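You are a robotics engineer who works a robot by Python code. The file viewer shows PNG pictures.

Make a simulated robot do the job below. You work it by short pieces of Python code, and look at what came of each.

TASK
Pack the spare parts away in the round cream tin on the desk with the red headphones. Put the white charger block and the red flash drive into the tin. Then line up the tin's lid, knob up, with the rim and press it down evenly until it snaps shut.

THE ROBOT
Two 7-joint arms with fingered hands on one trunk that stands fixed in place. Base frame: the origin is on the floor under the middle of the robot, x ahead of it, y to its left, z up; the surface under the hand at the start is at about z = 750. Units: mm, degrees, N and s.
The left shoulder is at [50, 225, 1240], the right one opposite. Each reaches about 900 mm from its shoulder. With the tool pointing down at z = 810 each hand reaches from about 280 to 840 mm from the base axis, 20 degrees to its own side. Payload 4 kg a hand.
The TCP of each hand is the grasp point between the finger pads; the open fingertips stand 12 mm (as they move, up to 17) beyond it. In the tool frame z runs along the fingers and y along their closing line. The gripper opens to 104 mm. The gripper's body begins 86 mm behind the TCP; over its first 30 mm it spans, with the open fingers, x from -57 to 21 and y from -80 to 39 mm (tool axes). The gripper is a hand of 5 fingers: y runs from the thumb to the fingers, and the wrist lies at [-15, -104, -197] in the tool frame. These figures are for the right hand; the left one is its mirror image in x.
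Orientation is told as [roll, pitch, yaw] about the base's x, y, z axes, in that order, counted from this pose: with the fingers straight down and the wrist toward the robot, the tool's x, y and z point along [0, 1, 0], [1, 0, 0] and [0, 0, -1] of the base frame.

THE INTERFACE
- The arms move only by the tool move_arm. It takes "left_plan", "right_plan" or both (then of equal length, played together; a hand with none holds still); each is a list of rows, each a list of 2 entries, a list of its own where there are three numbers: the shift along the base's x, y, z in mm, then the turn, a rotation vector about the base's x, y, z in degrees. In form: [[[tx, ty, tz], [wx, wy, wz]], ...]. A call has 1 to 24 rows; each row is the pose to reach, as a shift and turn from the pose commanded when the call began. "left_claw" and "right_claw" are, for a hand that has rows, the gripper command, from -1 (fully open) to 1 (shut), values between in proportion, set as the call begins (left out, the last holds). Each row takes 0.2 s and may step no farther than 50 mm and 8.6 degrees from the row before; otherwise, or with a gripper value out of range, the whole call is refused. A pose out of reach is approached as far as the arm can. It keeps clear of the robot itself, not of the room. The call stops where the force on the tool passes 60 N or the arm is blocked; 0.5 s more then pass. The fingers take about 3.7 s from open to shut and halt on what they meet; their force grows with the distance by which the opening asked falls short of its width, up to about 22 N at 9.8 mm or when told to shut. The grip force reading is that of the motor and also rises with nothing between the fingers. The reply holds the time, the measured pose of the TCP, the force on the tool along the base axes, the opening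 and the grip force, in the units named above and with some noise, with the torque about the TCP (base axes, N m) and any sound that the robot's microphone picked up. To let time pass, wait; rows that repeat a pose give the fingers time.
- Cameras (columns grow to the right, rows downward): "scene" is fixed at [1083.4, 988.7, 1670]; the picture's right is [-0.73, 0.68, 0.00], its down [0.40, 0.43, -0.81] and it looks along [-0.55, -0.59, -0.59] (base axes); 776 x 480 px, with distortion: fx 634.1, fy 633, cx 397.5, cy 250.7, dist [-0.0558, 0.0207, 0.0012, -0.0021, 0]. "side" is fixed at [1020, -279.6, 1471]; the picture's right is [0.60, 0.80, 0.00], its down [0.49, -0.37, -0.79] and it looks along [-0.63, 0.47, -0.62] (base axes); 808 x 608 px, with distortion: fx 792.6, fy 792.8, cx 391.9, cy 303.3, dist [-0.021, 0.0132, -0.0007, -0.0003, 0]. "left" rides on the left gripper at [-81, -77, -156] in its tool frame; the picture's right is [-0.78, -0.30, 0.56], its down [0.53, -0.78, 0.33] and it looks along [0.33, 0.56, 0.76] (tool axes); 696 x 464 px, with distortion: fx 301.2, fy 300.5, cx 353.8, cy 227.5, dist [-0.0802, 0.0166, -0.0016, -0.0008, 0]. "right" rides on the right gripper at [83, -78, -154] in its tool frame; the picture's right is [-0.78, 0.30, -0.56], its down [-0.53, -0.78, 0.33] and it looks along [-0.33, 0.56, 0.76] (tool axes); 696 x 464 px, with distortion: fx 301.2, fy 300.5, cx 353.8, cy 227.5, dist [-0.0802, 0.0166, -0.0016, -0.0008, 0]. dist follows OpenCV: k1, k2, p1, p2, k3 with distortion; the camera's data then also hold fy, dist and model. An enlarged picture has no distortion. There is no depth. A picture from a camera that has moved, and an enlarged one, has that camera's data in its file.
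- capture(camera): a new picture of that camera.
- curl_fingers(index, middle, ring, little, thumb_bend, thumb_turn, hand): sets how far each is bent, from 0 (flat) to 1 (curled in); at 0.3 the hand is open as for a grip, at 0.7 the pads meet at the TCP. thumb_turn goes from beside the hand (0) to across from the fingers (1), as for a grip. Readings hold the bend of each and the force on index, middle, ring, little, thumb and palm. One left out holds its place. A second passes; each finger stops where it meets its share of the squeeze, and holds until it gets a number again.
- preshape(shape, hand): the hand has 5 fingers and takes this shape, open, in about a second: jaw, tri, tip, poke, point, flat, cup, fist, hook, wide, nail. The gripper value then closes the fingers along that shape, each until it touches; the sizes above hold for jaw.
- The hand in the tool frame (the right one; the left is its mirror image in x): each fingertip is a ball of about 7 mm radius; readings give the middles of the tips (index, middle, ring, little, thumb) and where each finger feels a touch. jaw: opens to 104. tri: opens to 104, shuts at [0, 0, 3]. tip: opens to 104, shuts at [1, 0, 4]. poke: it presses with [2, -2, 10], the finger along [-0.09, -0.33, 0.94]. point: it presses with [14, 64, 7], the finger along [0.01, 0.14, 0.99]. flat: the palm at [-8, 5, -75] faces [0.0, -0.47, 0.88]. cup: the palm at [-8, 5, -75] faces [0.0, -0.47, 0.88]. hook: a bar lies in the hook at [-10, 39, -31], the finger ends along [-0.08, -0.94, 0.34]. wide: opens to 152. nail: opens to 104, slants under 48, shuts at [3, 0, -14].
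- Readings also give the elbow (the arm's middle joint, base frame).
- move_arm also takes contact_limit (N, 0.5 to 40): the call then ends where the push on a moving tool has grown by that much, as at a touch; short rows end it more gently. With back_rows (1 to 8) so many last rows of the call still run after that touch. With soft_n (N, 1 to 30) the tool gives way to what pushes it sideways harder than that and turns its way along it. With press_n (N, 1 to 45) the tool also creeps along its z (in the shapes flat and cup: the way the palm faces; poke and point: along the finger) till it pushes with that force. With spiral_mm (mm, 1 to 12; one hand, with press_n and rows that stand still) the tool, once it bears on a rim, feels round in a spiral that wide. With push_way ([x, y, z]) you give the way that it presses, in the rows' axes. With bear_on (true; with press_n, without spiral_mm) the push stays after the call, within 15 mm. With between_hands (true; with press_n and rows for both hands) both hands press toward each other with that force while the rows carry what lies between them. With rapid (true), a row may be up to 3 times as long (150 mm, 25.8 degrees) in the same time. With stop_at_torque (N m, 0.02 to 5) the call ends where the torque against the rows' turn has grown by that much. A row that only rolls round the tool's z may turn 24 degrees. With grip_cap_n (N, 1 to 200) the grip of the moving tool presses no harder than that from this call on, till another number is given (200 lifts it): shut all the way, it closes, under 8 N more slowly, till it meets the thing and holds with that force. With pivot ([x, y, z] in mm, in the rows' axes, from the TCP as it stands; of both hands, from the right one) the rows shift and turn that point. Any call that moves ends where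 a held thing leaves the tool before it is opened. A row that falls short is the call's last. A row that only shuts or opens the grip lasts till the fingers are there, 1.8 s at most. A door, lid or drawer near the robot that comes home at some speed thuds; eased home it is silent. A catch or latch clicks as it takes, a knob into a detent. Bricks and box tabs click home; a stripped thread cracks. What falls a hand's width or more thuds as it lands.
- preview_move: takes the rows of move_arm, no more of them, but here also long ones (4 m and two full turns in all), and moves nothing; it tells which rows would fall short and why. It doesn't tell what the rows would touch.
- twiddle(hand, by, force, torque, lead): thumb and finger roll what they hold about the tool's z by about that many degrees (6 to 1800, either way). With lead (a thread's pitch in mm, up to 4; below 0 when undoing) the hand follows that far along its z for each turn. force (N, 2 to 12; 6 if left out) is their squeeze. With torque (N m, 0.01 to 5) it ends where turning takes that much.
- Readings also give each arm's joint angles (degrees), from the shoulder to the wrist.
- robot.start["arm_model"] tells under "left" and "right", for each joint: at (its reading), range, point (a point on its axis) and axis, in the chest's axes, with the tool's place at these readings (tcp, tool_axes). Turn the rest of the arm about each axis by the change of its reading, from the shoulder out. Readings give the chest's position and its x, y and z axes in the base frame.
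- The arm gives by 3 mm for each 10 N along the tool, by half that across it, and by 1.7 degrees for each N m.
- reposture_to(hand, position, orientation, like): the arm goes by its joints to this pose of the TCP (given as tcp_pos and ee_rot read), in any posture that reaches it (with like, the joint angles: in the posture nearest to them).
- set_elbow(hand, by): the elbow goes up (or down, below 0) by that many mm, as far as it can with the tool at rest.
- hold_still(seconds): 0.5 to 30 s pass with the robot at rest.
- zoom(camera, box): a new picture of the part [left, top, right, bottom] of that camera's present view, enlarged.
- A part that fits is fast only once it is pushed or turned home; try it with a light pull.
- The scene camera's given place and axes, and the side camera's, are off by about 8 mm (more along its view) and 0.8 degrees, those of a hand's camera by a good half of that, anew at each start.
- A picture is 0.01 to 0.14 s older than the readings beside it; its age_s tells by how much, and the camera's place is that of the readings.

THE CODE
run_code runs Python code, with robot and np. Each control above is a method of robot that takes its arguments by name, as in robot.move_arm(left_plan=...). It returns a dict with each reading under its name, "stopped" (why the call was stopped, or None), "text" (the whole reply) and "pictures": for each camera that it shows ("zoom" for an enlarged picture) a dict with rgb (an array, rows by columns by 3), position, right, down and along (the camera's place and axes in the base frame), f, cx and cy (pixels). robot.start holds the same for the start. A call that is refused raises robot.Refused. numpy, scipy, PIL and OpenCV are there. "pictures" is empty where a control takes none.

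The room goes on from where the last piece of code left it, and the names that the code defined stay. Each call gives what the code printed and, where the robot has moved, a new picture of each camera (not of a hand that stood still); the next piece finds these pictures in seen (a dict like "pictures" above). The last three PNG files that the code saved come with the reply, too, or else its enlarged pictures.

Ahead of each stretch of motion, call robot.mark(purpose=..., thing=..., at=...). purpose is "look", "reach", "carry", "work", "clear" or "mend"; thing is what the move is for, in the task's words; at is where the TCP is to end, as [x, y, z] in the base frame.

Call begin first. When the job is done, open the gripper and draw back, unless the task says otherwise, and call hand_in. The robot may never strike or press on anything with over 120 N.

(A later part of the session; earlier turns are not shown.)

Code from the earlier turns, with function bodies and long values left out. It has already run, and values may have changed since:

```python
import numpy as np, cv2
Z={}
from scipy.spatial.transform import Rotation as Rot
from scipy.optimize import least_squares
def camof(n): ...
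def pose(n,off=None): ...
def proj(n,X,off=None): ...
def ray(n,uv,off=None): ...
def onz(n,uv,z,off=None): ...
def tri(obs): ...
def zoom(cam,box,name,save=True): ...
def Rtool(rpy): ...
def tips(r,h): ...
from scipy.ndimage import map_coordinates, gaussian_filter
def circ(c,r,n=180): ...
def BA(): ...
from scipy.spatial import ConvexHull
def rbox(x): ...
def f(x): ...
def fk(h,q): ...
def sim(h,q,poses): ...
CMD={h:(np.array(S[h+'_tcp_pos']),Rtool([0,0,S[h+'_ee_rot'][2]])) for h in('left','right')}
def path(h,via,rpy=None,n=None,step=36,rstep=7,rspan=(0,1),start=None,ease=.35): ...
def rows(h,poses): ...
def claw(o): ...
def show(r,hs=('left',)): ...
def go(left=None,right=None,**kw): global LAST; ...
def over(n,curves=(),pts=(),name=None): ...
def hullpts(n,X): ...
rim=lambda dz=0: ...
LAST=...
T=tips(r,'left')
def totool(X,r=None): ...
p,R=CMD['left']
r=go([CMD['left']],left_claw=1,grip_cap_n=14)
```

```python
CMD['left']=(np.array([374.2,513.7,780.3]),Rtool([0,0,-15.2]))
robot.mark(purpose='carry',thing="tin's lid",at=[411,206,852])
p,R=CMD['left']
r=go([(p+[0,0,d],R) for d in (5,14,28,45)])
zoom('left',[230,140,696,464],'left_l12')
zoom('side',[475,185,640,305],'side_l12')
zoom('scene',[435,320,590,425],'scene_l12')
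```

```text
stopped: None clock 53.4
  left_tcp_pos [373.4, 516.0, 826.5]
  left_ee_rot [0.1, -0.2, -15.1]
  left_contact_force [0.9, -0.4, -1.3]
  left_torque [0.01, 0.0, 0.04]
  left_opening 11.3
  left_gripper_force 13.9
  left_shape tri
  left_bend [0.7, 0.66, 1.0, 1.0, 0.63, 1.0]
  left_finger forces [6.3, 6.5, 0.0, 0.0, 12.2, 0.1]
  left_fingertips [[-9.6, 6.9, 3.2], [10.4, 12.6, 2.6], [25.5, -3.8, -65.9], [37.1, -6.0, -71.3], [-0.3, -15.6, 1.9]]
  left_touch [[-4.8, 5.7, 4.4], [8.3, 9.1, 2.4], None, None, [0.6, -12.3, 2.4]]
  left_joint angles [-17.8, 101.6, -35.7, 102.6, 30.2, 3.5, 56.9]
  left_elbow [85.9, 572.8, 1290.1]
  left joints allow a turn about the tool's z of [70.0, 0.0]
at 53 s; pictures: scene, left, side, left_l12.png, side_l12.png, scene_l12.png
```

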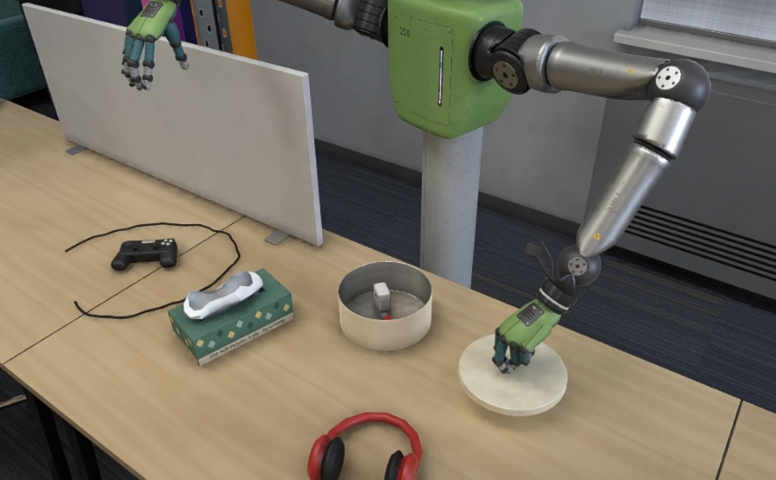

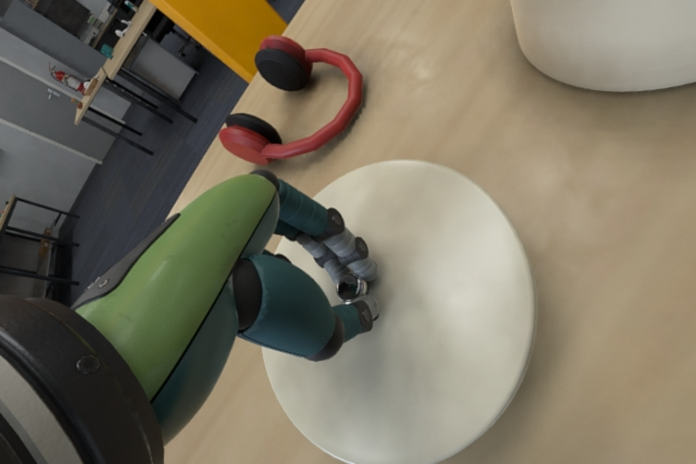

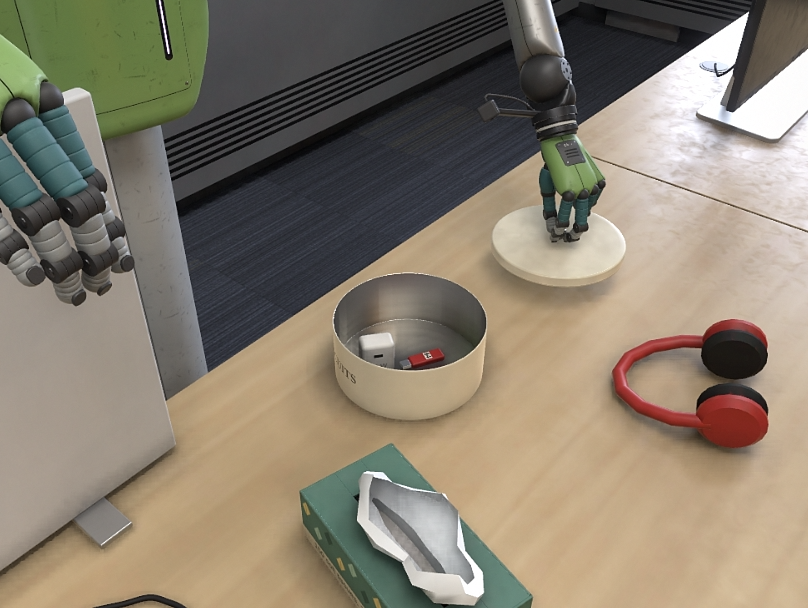

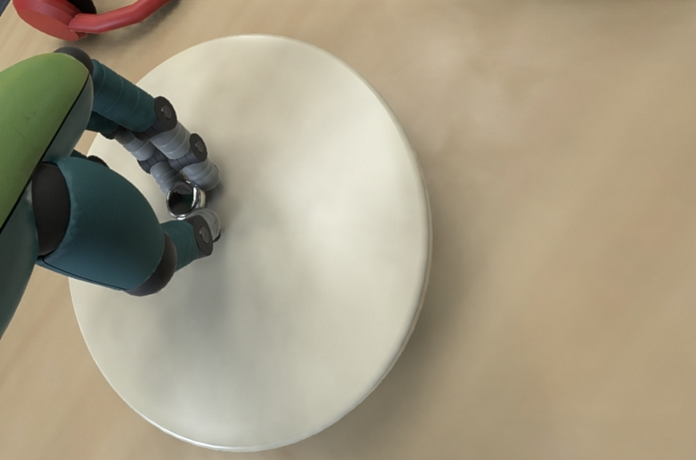

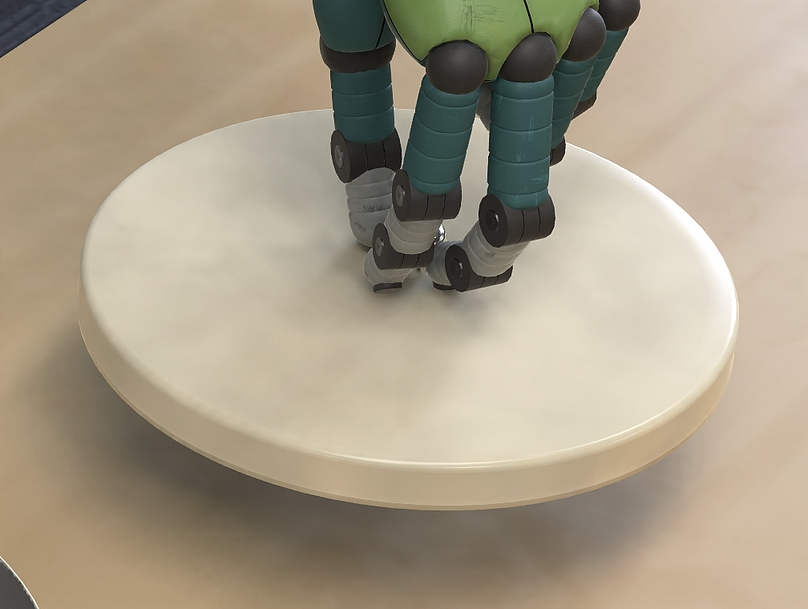

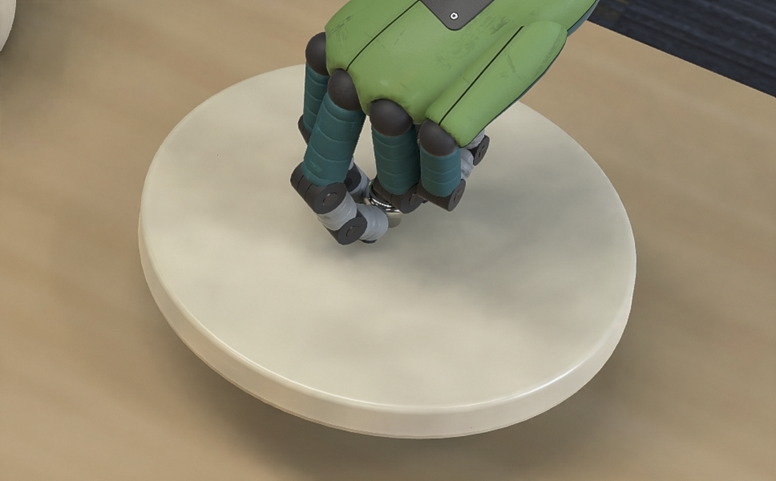

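```python
def lidpts(x,sh):
    Rl,H,rr=sh; t=np.linspace(0,2*np.pi,240,endpoint=False)
    prof=[(Rl-.3,0),(Rl,1)]+[(Rl-rr+rr*np.cos(a),H-rr+rr*np.sin(a)) for a in np.linspace(0,np.pi/2,6)]
    X=np.concatenate([np.c_[r*np.cos(t),r*np.sin(t),np.full(len(t),z)] for r,z in prof])
    return Rot.from_rotvec([x[3],x[4],0],degrees=True).apply(X)+x[:3]
def edges(n,X,w,thr=2.0):
    U=proj(n,X); V=U[ConvexHull(U).vertices]; V=np.r_[V,V[:1]]
    L=np.r_[0,np.cumsum(np.linalg.norm(np.diff(V,axis=0),axis=1))]; s=np.linspace(0,L[-1],160,endpoint=False)
    Q=np.c_[np.interp(s,L,V[:,0]),np.interp(s,L,V[:,1])]; Tn=np.roll(Q,-1,0)-np.roll(Q,1,0); N=np.c_[Tn[:,1],-Tn[:,0]]; N/=np.linalg.norm(N,axis=1)[:,None]
    im=gaussian_filter(Z[n]['rgb'].astype(float),(.8,.8,0)); out=[]; d=np.arange(-w,w+.01,.25)
    for q,nn in zip(Q,N):
        pts=q+d[:,None]*nn
        if pts.min()<2 or pts[:,0].max()>im.shape[1]-3 or pts[:,1].max()>im.shape[0]-3: continue
        pr=np.stack([map_coordinates(im[...,c],[pts[:,1],pts[:,0]],order=1) for c in range(3)],1)
        if pr[0].mean()<95: continue
        g=np.linalg.norm(pr[4:]-pr[:-4],axis=1); i=g.argmax()
        if g[i]>thr and 0<i<len(g)-1: out.append(pts[i+2])
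    return np.array(out)
def silres(n,X,E_):
    E=ConvexHull(proj(n,X)).equations
    return (E_@E[:,:2].T+E[:,2]).max(1)/Z[n]['f']*np.dot(X.mean(0)-Z[n]['position'],Z[n]['along'])
def fitsil(names,model,x0,ws=(14,8,4,3),draw=True):
    x=np.array(x0,float)
    for w in ws:
        E={n:edges(n,model(x),w) for n in names}
        s=least_squares(lambda d:np.concatenate([silres(n,model(x+d-10),E[n]) for n in names]),np.full(len(x),10.),loss='cauchy',f_scale=w/12,diff_step=1e-3); x=x+s.x-10
    print([round(float(v),2) for v in x],'median res',round(float(np.median(np.abs(s.fun))),2),len(s.fun))
    if draw:
        for n in names: over(n,[hullpts(n,model(x))[::3]])
    return x
x=fitsil(['side_lid','scene_lid'],lambda x:lidpts(x[:5],[x[5],x[6],3]),[376.3,513.4,752,0,0,99,18],draw=False); SH=[x[5],x[6],3]; LID0=x
x=fitsil(['side_l12','scene_l12'],lambda x:lidpts(x,SH),[376,515,798,-2,0],ws=(18,12,8,4,3)); LID=x
```

```text
[376.16, 513.45, 752.56, -0.02, -0.09, 99.63, 16.0] median res 0.12 313
[375.64, 517.6, 797.59, 1.0, -0.84] median res 0.11 271
at 53 s; pictures: side_l12.png, scene_l12.png
```

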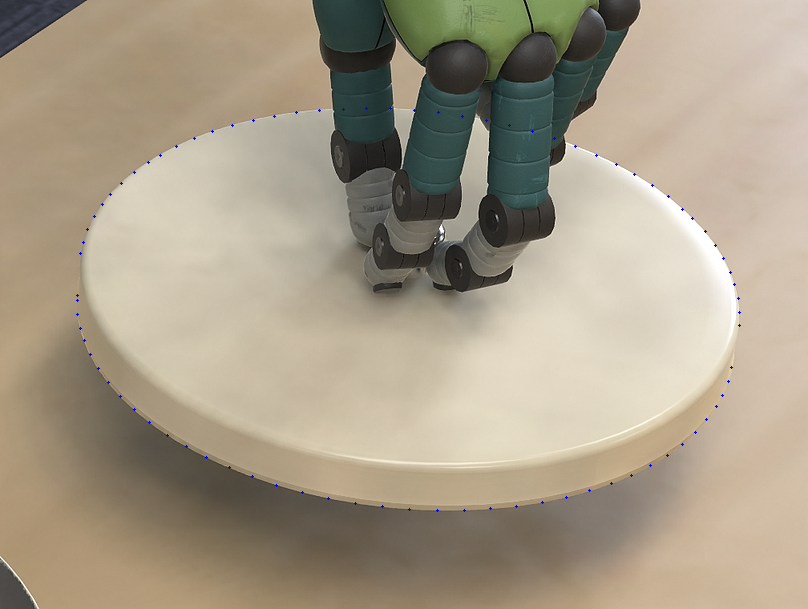

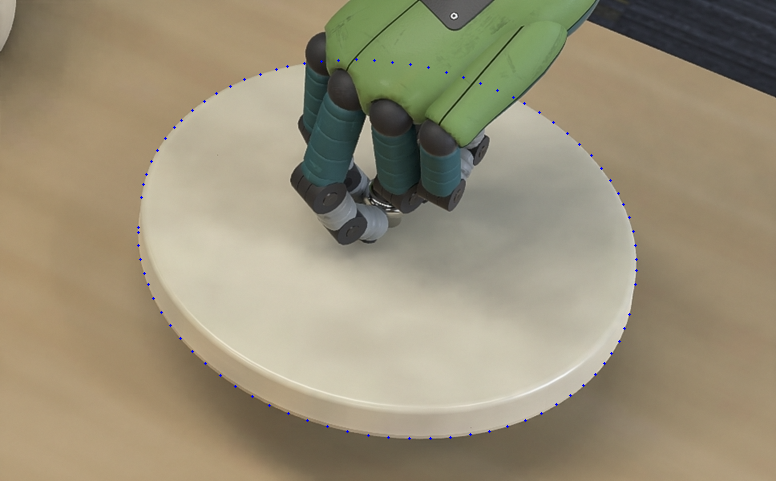

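```python
zoom('side',[300,260,520,425],'side_tin2'); zoom('scene',[305,255,465,355],'scene_tin2')
x=np.array([411.6,205.8,837.1,96.6])
for it in range(3):
    E={}
    for n in('side_tin2','scene_tin2'):
        Q=proj(n,circ(x[:3],x[3],120)); Tn=np.roll(Q,-1,0)-np.roll(Q,1,0); N=np.c_[Tn[:,1],-Tn[:,0]]; N/=np.linalg.norm(N,axis=1)[:,None]
        g=gaussian_filter(Z[n]['rgb'][...,2].astype(float),.6); d=np.arange(-4,4.01,.25); o=[]
        for q,nn in zip(Q,N):
            pts=q+d[:,None]*nn; pr=map_coordinates(g,[pts[:,1],pts[:,0]],order=3); i=pr.argmax()
            if 0<i<len(d)-1:o.append(pts[i])
        E[n]=np.array(o)
    s=least_squares(lambda x:np.concatenate([np.linalg.norm(onz(n,E[n],x[2])[:,:2]-x[:2],axis=1)-x[3] for n in E]),x,loss='cauchy',f_scale=.3); x=s.x
RIM=x; print([round(float(v),2) for v in x],np.median(np.abs(s.fun)))
def tinpts(x): return np.r_[circ([x[0],x[1],x[2]],x[3],240),circ([x[0],x[1],x[4]],x[3],240)]
TIN=fitsil(['side_tin2','scene_tin2'],tinpts,[411.6,205.8,837.1,97,753.5],ws=(6,4,3))
```

```text
[411.93, 205.64, 837.26, 96.89] 0.1470542918497486
[412.19, 205.28, 836.04, 97.41, 755.16] median res 0.17 233
at 53 s; pictures: side_tin2.png, scene_tin2.png
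```

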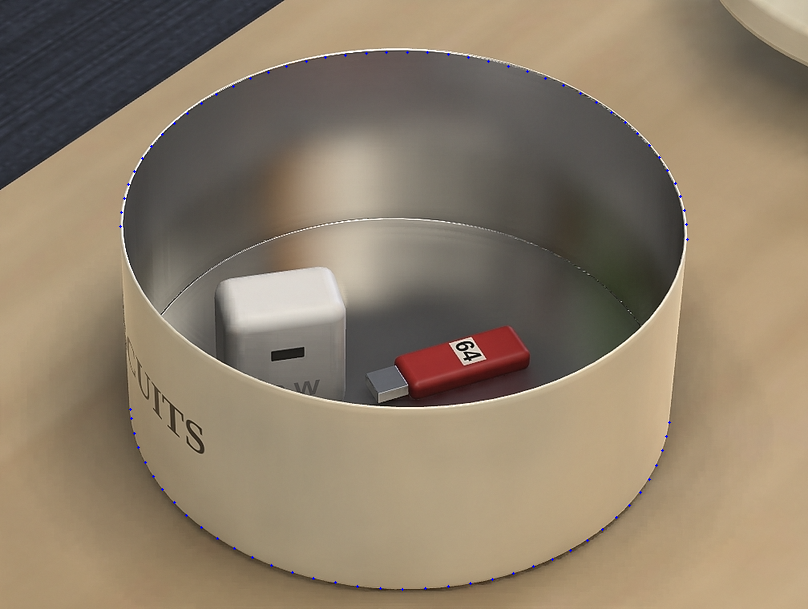

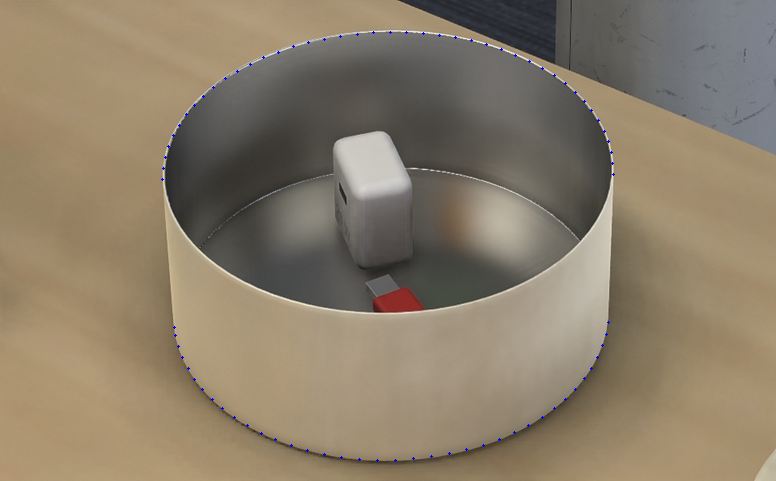

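```python
p,R=CMD['left']; R2=Rot.from_rotvec([-1.0,0.78,0],degrees=True).as_matrix()@R
ps=path('left',[[p[0],p[1]-5,900],[395,340,905],[410.3,204.5,903],[410.3,204.5,877]],R2,n=13,ease=.6)
for q,_ in ps: print(q)
t=robot.preview_move(left_plan=rows('left',ps))['text']; print(t)
if t.startswith('every row'):
    robot.mark(purpose='carry',thing="tin's lid",at=[410.3,204.5,866])
    r=go(ps)
    zoom('side',[300,240,520,405],'side_l13'); zoom('scene',[305,240,465,340],'scene_l13')
    q=np.array(r['left_tcp_pos'])+[1.8,1.1,-29]
    LID=fitsil(['side_l13','scene_l13'],lambda x:lidpts(x,SH),[*q,0,0],ws=(12,8,4,3))
```

```text
[374.3 512.3 837.1]
[374.6 508.5 852.3]
[375.7 498.3 871.9]
[378.4 475.4 891. ]
[382.7 439.7 901.4]
[387.9 397.1 903.2]
[393.3 352.5 904. ]
[398.3 309.9 904.3]
[402.6 272.4 904. ]
[406.  242.5 901.9]
[408.4 221.1 896.6]
[409.9 208.4 888. ]
[410.3 204.5 877. ]
every row is in reach
left fingertips at the last pose, as now bent (base frame): [[415.0, 194.0, 874.0], [425.0, 211.0, 873.0], [414.0, 231.0, 942.0], [415.0, 244.0, 947.0], [396.0, 209.0, 875.0]]
stopped: None clock 56.8
  left_tcp_pos [410.2, 207.5, 875.2]
  left_ee_rot [-1.3, 0.4, -15.1]
  left_contact_force [-0.5, 0.4, -1.2]
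  left_torque [-0.01, -0.03, 0.0]
  left_opening 9.6
  left_gripper_force 14.1
  left_shape tri
  left_bend [0.7, 0.66, 1.0, 1.0, 0.64, 1.0]
  left_finger forces [8.5, 9.8, 0.0, 0.0, 12.9, 0.1]
  left_fingertips [[-8.7, 5.7, 4.8], [7.6, 12.9, 4.3], [24.9, -4.0, -65.0], [37.1, -6.0, -71.3], [0.4, -15.4, 2.8]]
  left_touch [[-5.3, 5.3, 4.9], [8.6, 10.1, 2.3], None, None, [0.7, -10.9, 1.1]]
  left_joint angles [6.9, 51.7, -29.5, 131.9, 28.6, -70.9, 36.8]
  left_elbow [95.4, 491.5, 1016.3]
  left joints allow a turn about the tool's z of [230.0, -60.0]
[410.79, 209.57, 848.65, 0.08, 0.25] median res 0.11 273
at 57 s; pictures: scene, left, side, side_l13.png, scene_l13.png
```

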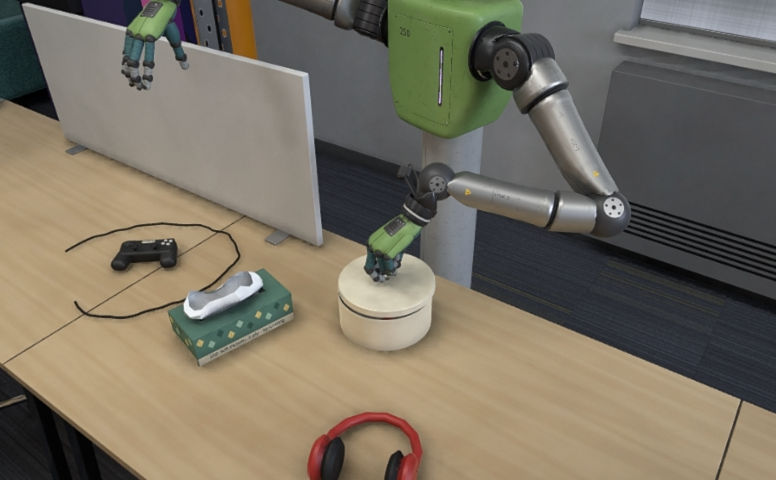

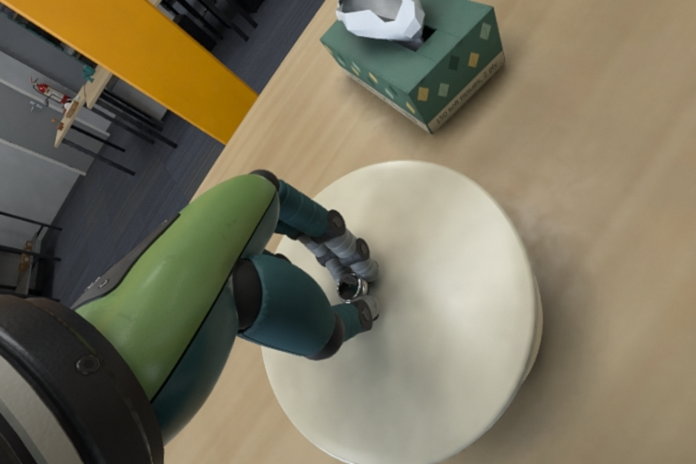

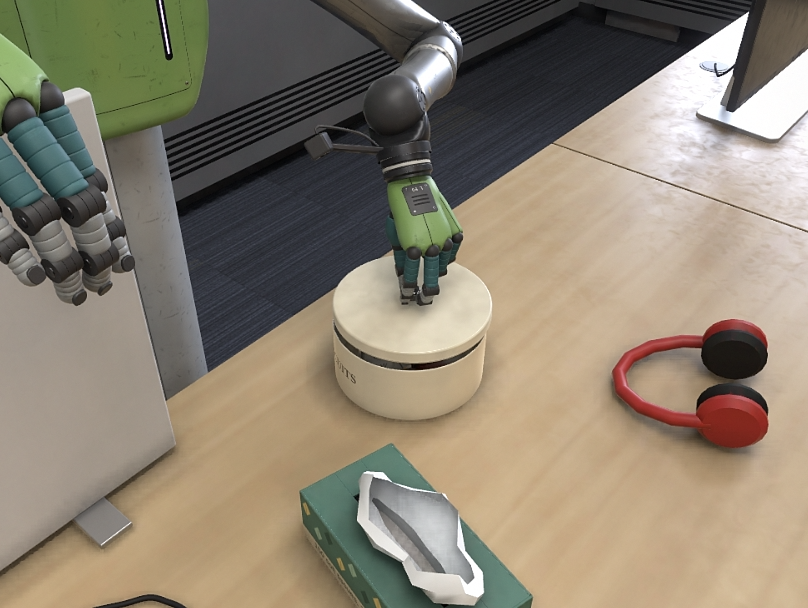

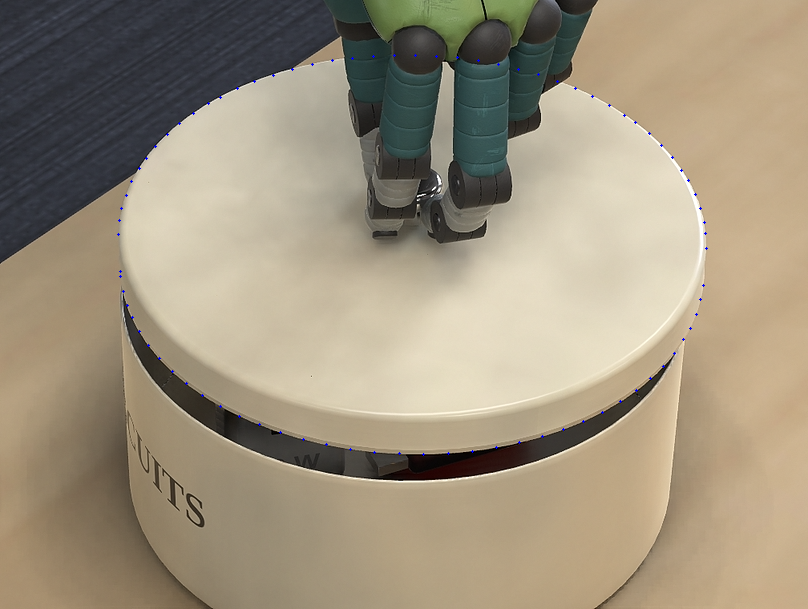

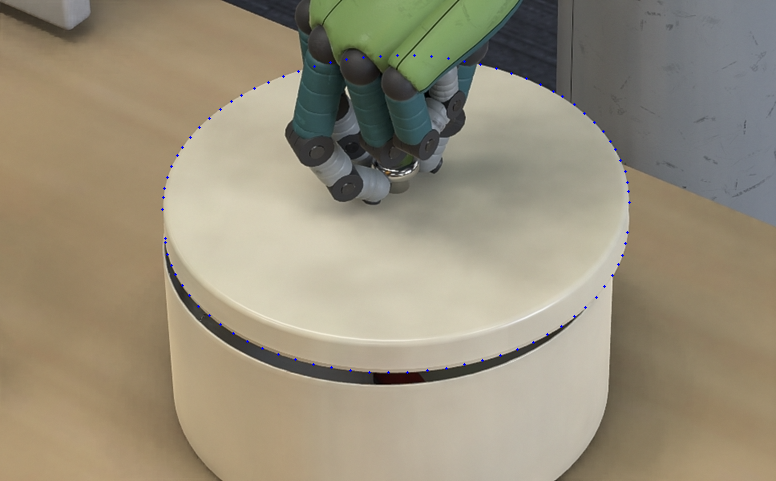

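```python
def shift(d,n=3,w=(0,0,0),**kw):
    p,R=CMD['left']; d=np.array(d,float)
    return go([(p+d*(i+1)/n,Rot.from_rotvec(np.array(w)*(i+1)/n,degrees=True).as_matrix()@R) for i in range(n)],**kw)
def lidnow(tag,guess=None):
    zoom('side',[300,240,520,405],'side_'+tag); zoom('scene',[305,245,465,345],'scene_'+tag)
    q=np.array(LAST['left_tcp_pos'])+[0.6,2,-26.5] if guess is None else guess
    return fitsil(['side_'+tag,'scene_'+tag],lambda x:lidpts(x,SH),[*q,0,0],ws=(10,7,4,3))
r=shift([1,-3.3,-8])
LID=lidnow('l14')
```

```text
stopped: None clock 57.7
  left_tcp_pos [410.9, 202.1, 868.9]
  left_ee_rot [-1.2, 0.3, -15.1]
  left_contact_force [0.4, -0.9, -2.1]
  left_torque [-0.01, 0.04, 0.01]
  left_opening 10.8
  left_gripper_force 14.2
  left_shape tri
  left_bend [0.7, 0.66, 1.0, 1.0, 0.63, 1.0]
  left_finger forces [6.6, 10.7, 0.0, 0.0, 14.6, 0.0]
  left_fingertips [[-8.6, 6.6, 3.2], [9.0, 11.9, 2.9], [24.9, -4.0, -65.0], [37.1, -6.0, -71.3], [-0.1, -14.8, 1.1]]
  left_touch [[-5.8, 5.5, 4.2], [9.0, 8.6, 2.7], None, None, [-1.0, -12.0, 1.4]]
  left_joint angles [6.9, 50.5, -30.4, 131.1, 27.2, -70.7, 36.7]
  left_elbow [93.7, 488.6, 1012.9]
  left joints allow a turn about the tool's z of [230.0, -60.0]
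[412.06, 205.09, 841.74, 0.19, 0.46] median res 0.21 201
at 58 s; pictures: scene, left, side, side_l14.png, scene_l14.png
```

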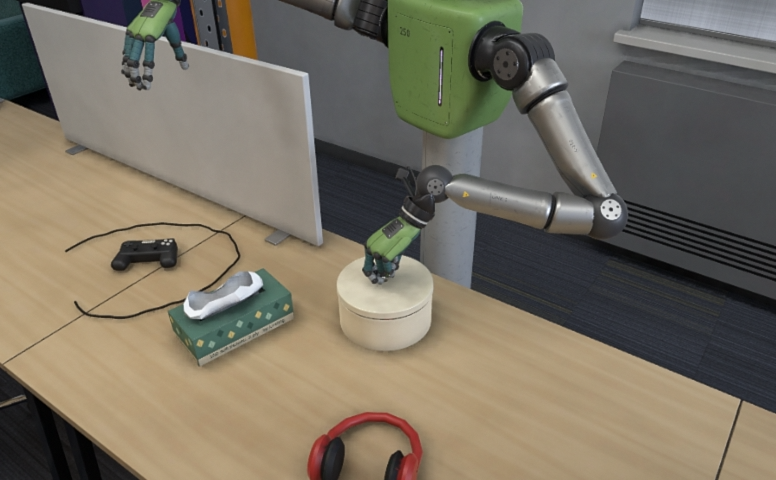

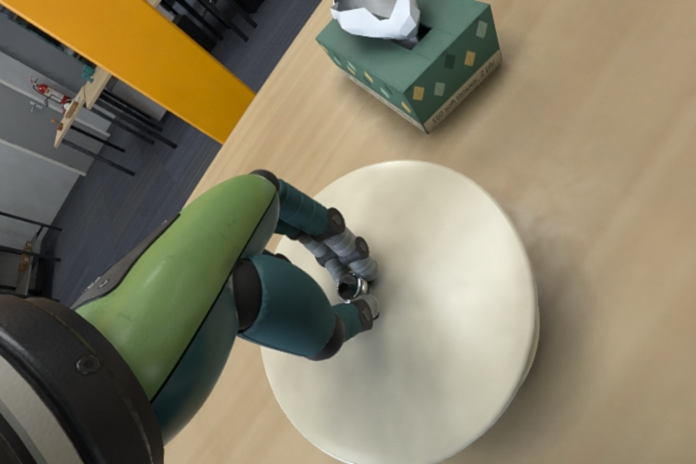

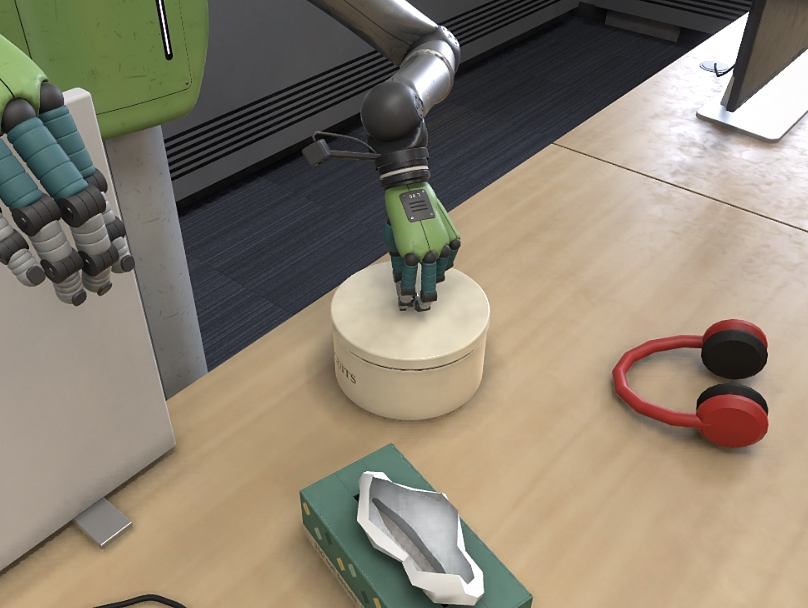

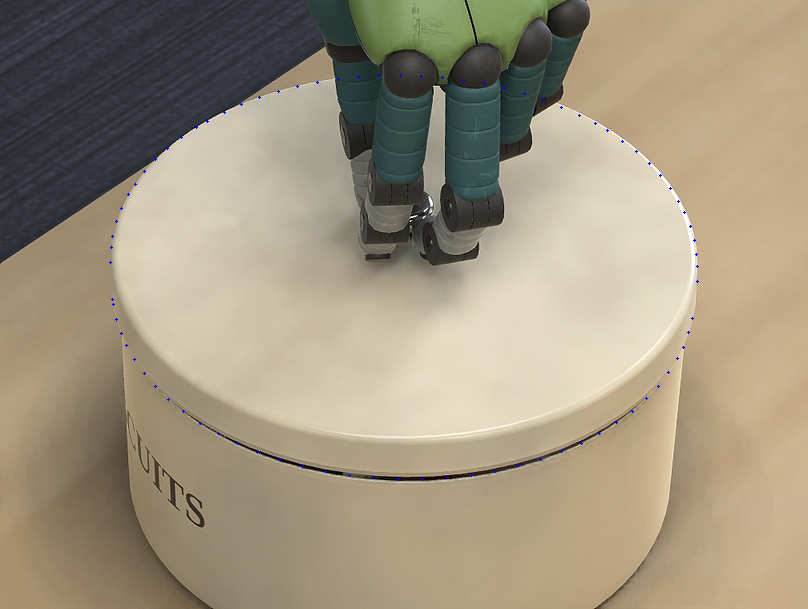

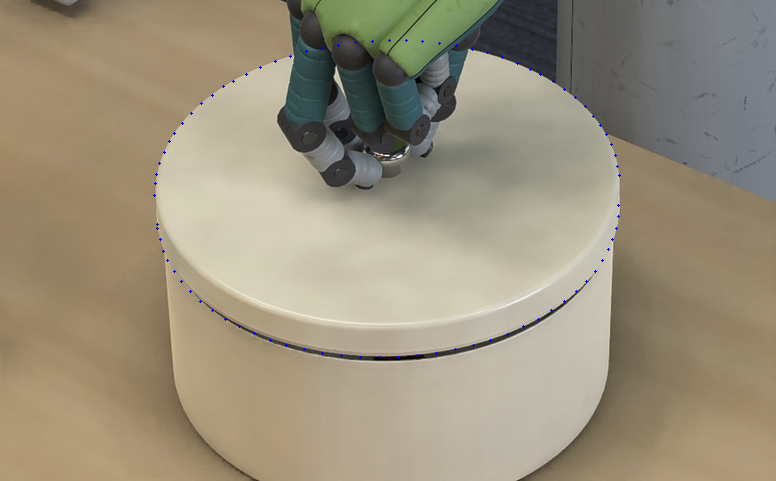

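```python
robot.mark(purpose='carry',thing="tin's lid",at=[411,202.5,855])
p,R=CMD['left']
r=go([(p+[-0.1,0.4,-d],R) for d in np.arange(2,23,2)],contact_limit=6)
LID=lidnow('l15')
```

```text
stopped: stopped in row 11 (left hand): the force on the tool changed by as much as was asked; the commanded pose now lies on the row's line, as far along as the tool got clock 60.5
  left_tcp_pos [410.2, 202.1, 850.5]
  left_ee_rot [-1.5, 0.2, -15.2]
  left_contact_force [0.0, -1.0, -0.9]
  left_torque [-0.08, 0.02, -0.02]
  left_opening 9.4
  left_gripper_force 13.9
  left_shape tri
  left_bend [0.7, 0.67, 1.0, 1.0, 0.64, 1.0]
  left_finger forces [12.4, 10.1, 0.0, 0.0, 11.9, 0.1]
  left_fingertips [[-8.6, 6.6, 3.2], [9.0, 11.9, 2.9], [24.9, -4.0, -65.0], [37.1, -6.0, -71.3], [-0.2, -15.2, 3.0]]
  left_touch [[-5.6, 6.7, 7.1], [8.7, 9.5, 1.4], None, None, [0.9, -11.6, 1.0]]
  left_joint angles [5.4, 49.8, -31.2, 129.2, 25.4, -68.0, 36.4]
  left_elbow [84.6, 488.3, 1006.2]
  left joints allow a turn about the tool's z of [230.0, -90.0]
  stopped in row 11 (left hand) the force on the tool changed by as much as was asked; the commanded pose now lies on the row's line, as far along as the tool got
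[412.1, 205.32, 825.2, 0.74, -0.37] median res 0.16 259
at 61 s; pictures: scene, left, side, side_l15.png, scene_l15.png
```

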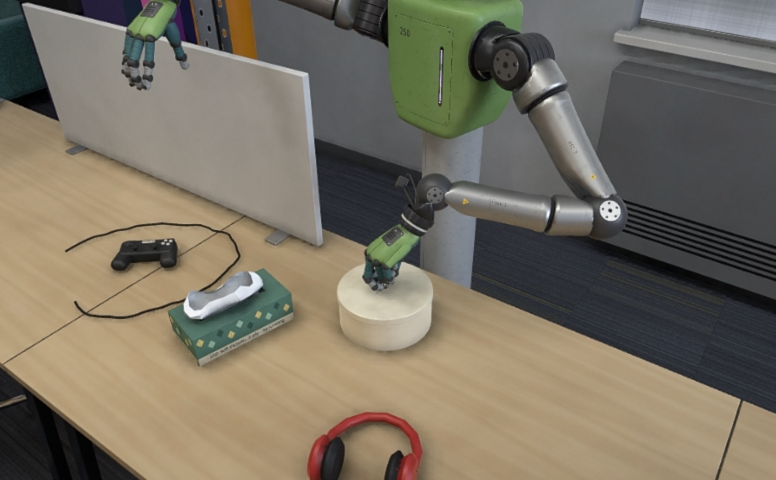

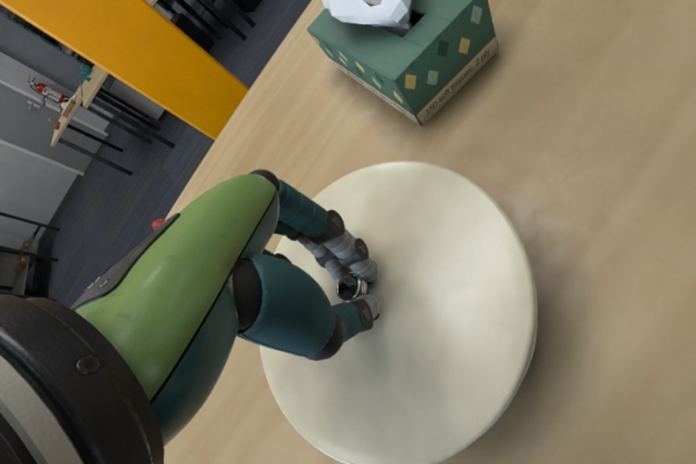

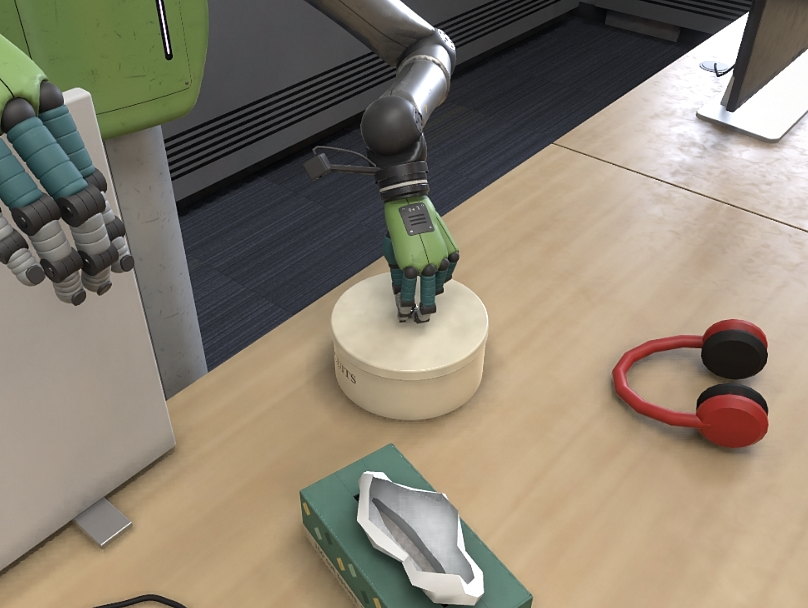

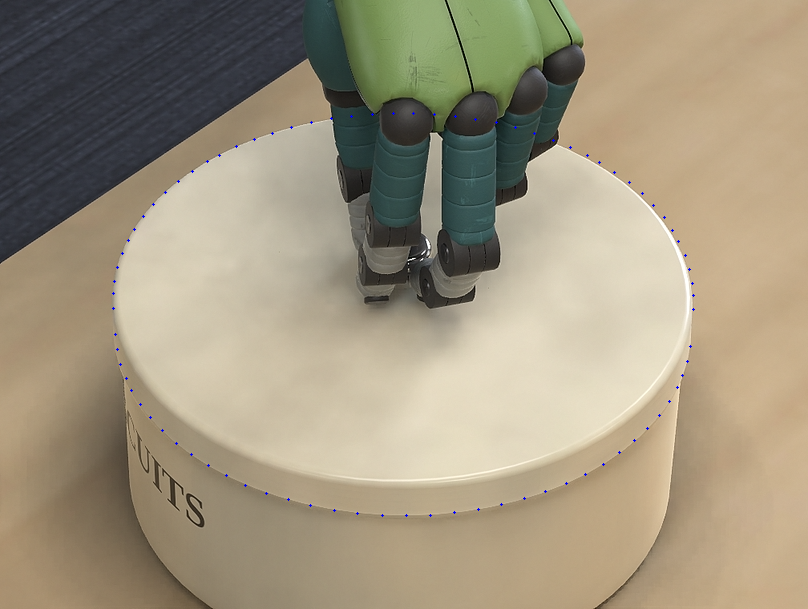

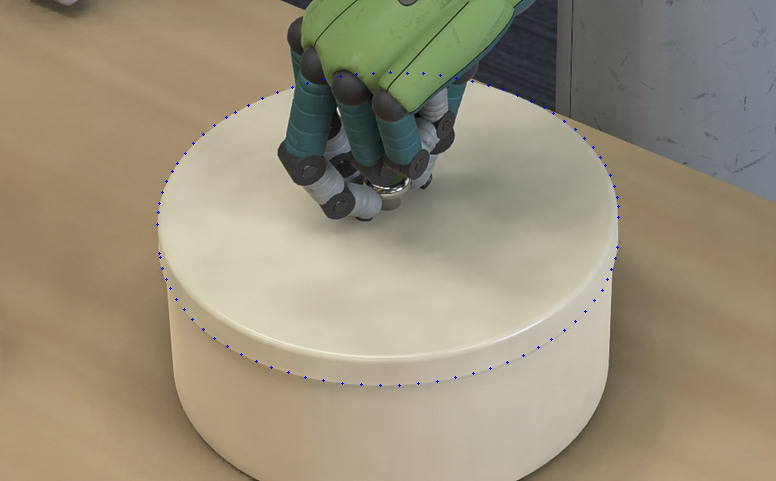

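```python
robot.mark(purpose='work',thing="tin's lid",at=[410.5,202.3,847])
r=go([CMD['left']]*10,press_n=25,push_way=[0,0,-1])
print([l for l in r['text'].split('\n') if not l.startswith(('left_','right_','chest'))])
LID=lidnow('l16',[412,205.4,824])
```

```text
stopped: None clock 62.9
  left_tcp_pos [412.1, 203.1, 849.7]
  left_ee_rot [-1.6, 0.2, -15.3]
  left_contact_force [-3.1, 1.4, 24.9]
  left_mean force [-2.6, 1.95, 20.65]
  left_torque [0.04, 0.39, -0.05]
  left_opening 11.0
  left_gripper_force 13.9
  left_shape tri
  left_bend [0.7, 0.67, 1.0, 1.0, 0.63, 1.0]
  left_finger forces [8.9, 13.7, 0.1, 0.0, 36.4, 0.0]
  left_fingertips [[-8.0, 6.7, 2.8], [9.0, 11.9, 2.9], [24.9, -4.0, -65.0], [37.1, -6.0, -71.3], [-0.2, -15.2, 3.0]]
  left_touch [[-5.1, 6.2, 3.1], [8.5, 8.4, 3.8], None, None, [-2.7, -16.0, 7.5]]
  left_joint angles [5.4, 49.8, -31.2, 128.8, 25.5, -67.7, 36.1]
  left_elbow [84.6, 488.3, 1006.2]
  left joints allow a turn about the tool's z of [230.0, -90.0]
  heard snap
['clock: 62.9', "left joints allow a turn about the tool's z of: [230.0, -90.0]", 'heard: snap']
[412.26, 205.74, 824.84, 0.44, -0.54] median res 0.17 266
at 63 s; pictures: scene, side, side_l16.png, scene_l16.png
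```

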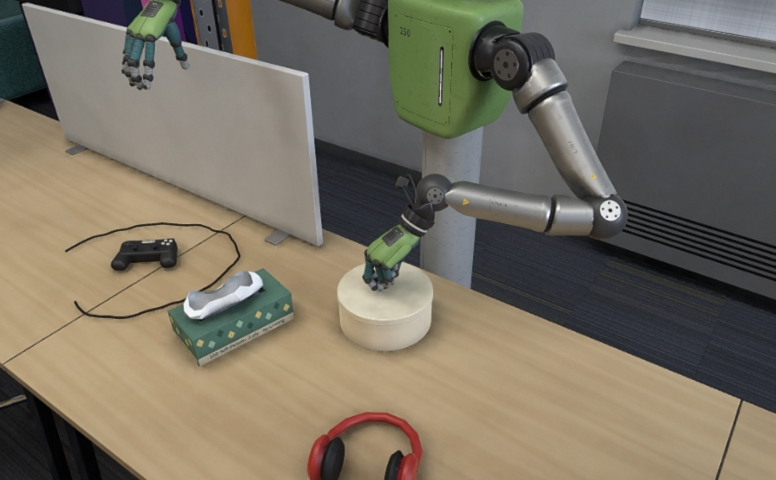

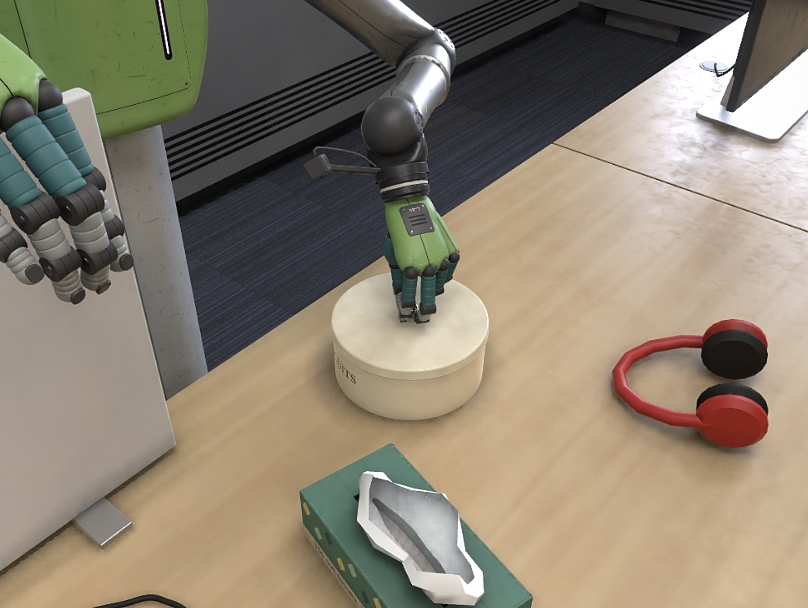

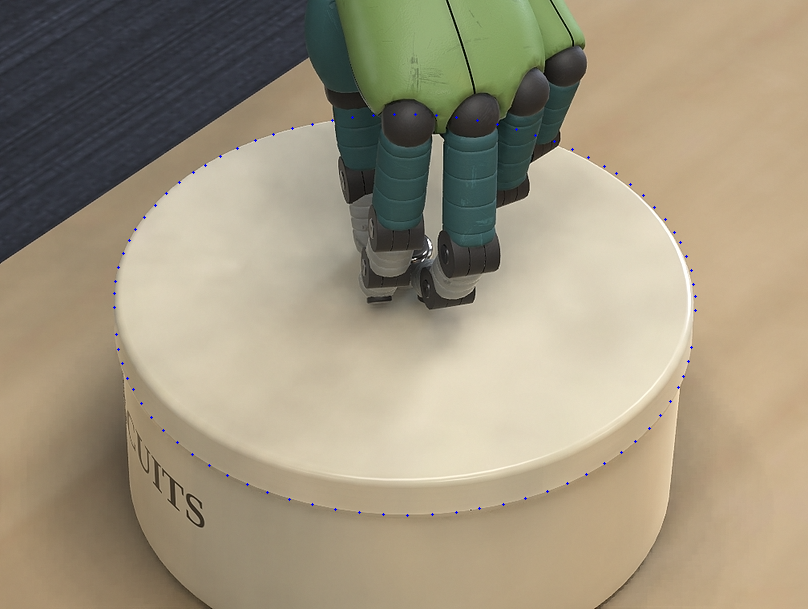

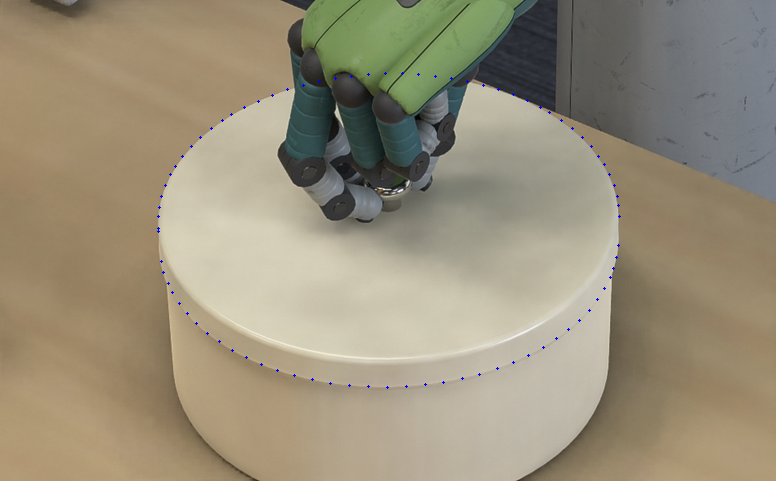

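```python
robot.mark(purpose='work',thing="tin's lid",at=[412,203,854])
p,R=CMD['left']
r=go([(p+[0,0,d],R) for d in (1.5,3,4.5,4.5,4.5,4.5,4.5)])
LID=lidnow('l17',[412,205.4,827])
for n in('side_l17','scene_l17'): over(n,[circ([TIN[0],TIN[1],TIN[4]],TIN[3],90)])
```

```text
stopped: None clock 64.3
  left_tcp_pos [412.3, 203.0, 849.7]
  left_ee_rot [-1.4, 0.4, -15.2]
  left_contact_force [-3.3, 1.8, 15.0]
  left_mean force [-3.6, 2.33, 15.45]
  left_torque [0.01, 0.29, 0.0]
  left_opening 11.0
  left_gripper_force 13.8
  left_shape tri
  left_bend [0.7, 0.67, 1.0, 1.0, 0.63, 1.0]
  left_finger forces [8.2, 12.2, 0.0, 0.0, 29.3, 0.1]
  left_fingertips [[-7.7, 5.1, 3.1], [9.0, 11.9, 2.9], [24.9, -4.0, -65.0], [37.1, -6.0, -71.3], [-0.2, -15.2, 3.0]]
  left_touch [[-4.5, 4.4, 3.1], [9.0, 9.5, 4.2], None, None, [-2.4, -14.9, 7.0]]
  left_joint angles [5.5, 49.7, -31.2, 128.9, 25.5, -68.1, 36.1]
  left_elbow [90.5, 481.8, 1007.7]
  left joints allow a turn about the tool's z of [230.0, -90.0]
[412.39, 205.78, 824.94, 0.4, -0.53] median res 0.16 253
at 64 s; pictures: scene, side, side_l17.png, scene_l17.png
```

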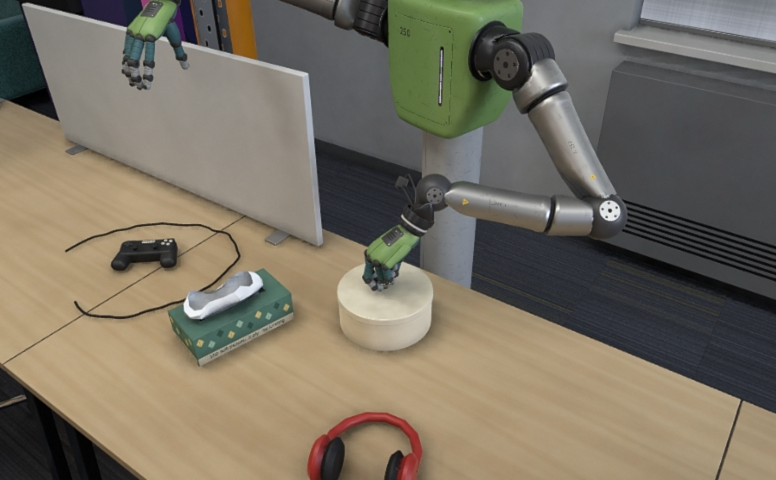

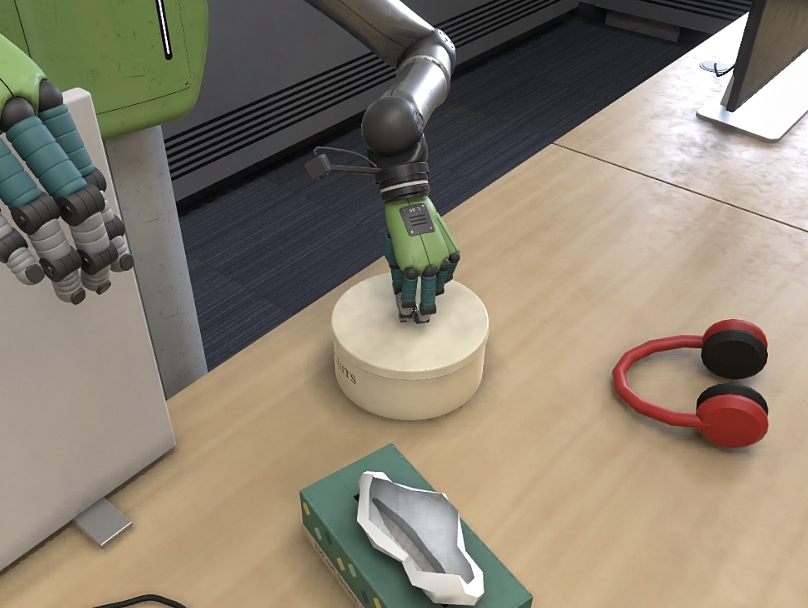

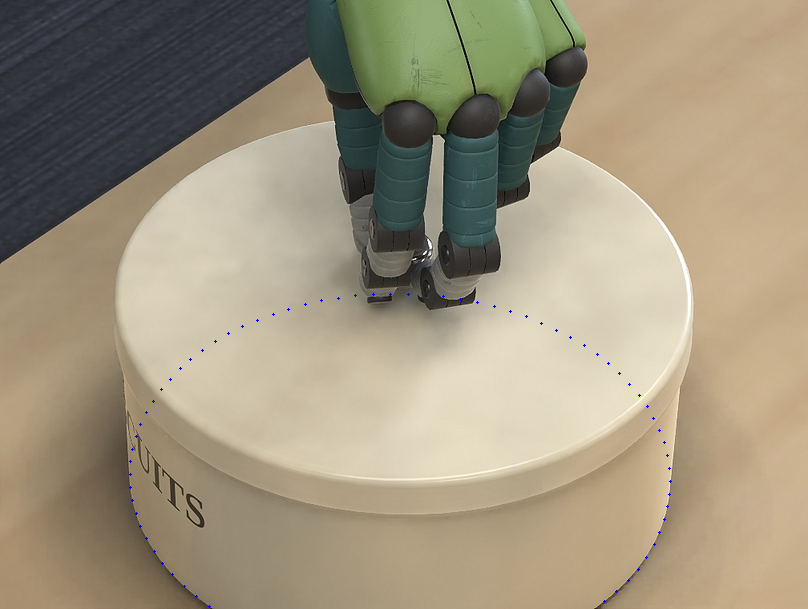

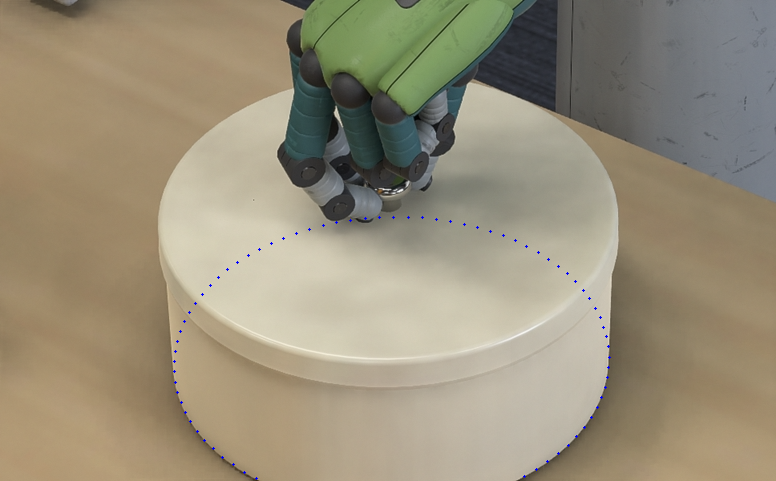

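```python
p,R=CMD['left']
r=go([(p+[-.08*d,0,d],R) for d in (4,7.5,10,10,10,10)])
LID=lidnow('l18',[412,205.4,826])
zoom('side',[300,260,520,425],'side_tin3'); zoom('scene',[305,255,465,355],'scene_tin3')
for n in('side_tin3','scene_tin3'): over(n,[circ([TIN[0],TIN[1],TIN[4]],TIN[3],90)])
```

```text
stopped: None clock 65.6
  left_tcp_pos [410.0, 202.0, 853.3]
  left_ee_rot [-1.4, 0.3, -15.1]
  left_contact_force [0.1, 0.7, -1.1]
  left_mean force [0.39, 0.21, -1.29]
  left_torque [0.0, 0.0, -0.01]
  left_opening 10.5
  left_gripper_force 14.3
  left_shape tri
  left_bend [0.7, 0.66, 1.0, 1.0, 0.64, 1.0]
  left_finger forces [8.1, 11.8, 0.1, 0.1, 14.2, 0.0]
  left_fingertips [[-8.4, 7.1, 3.0], [7.9, 12.4, 2.5], [24.9, -4.0, -65.0], [37.1, -6.0, -71.3], [-0.2, -15.2, 3.0]]
  left_touch [[-4.7, 6.0, 1.8], [8.9, 9.8, 3.6], None, None, [-0.1, -11.9, 2.7]]
  left_joint angles [5.5, 49.8, -31.1, 129.5, 25.3, -68.6, 36.4]
  left_elbow [89.4, 487.1, 1010.4]
  left joints allow a turn about the tool's z of [230.0, -90.0]
  heard pop
[411.71, 204.87, 827.27, -0.26, -0.75] median res 0.21 274
at 66 s; pictures: scene, side, scene_l18.png, side_tin3.png, scene_tin3.png
```

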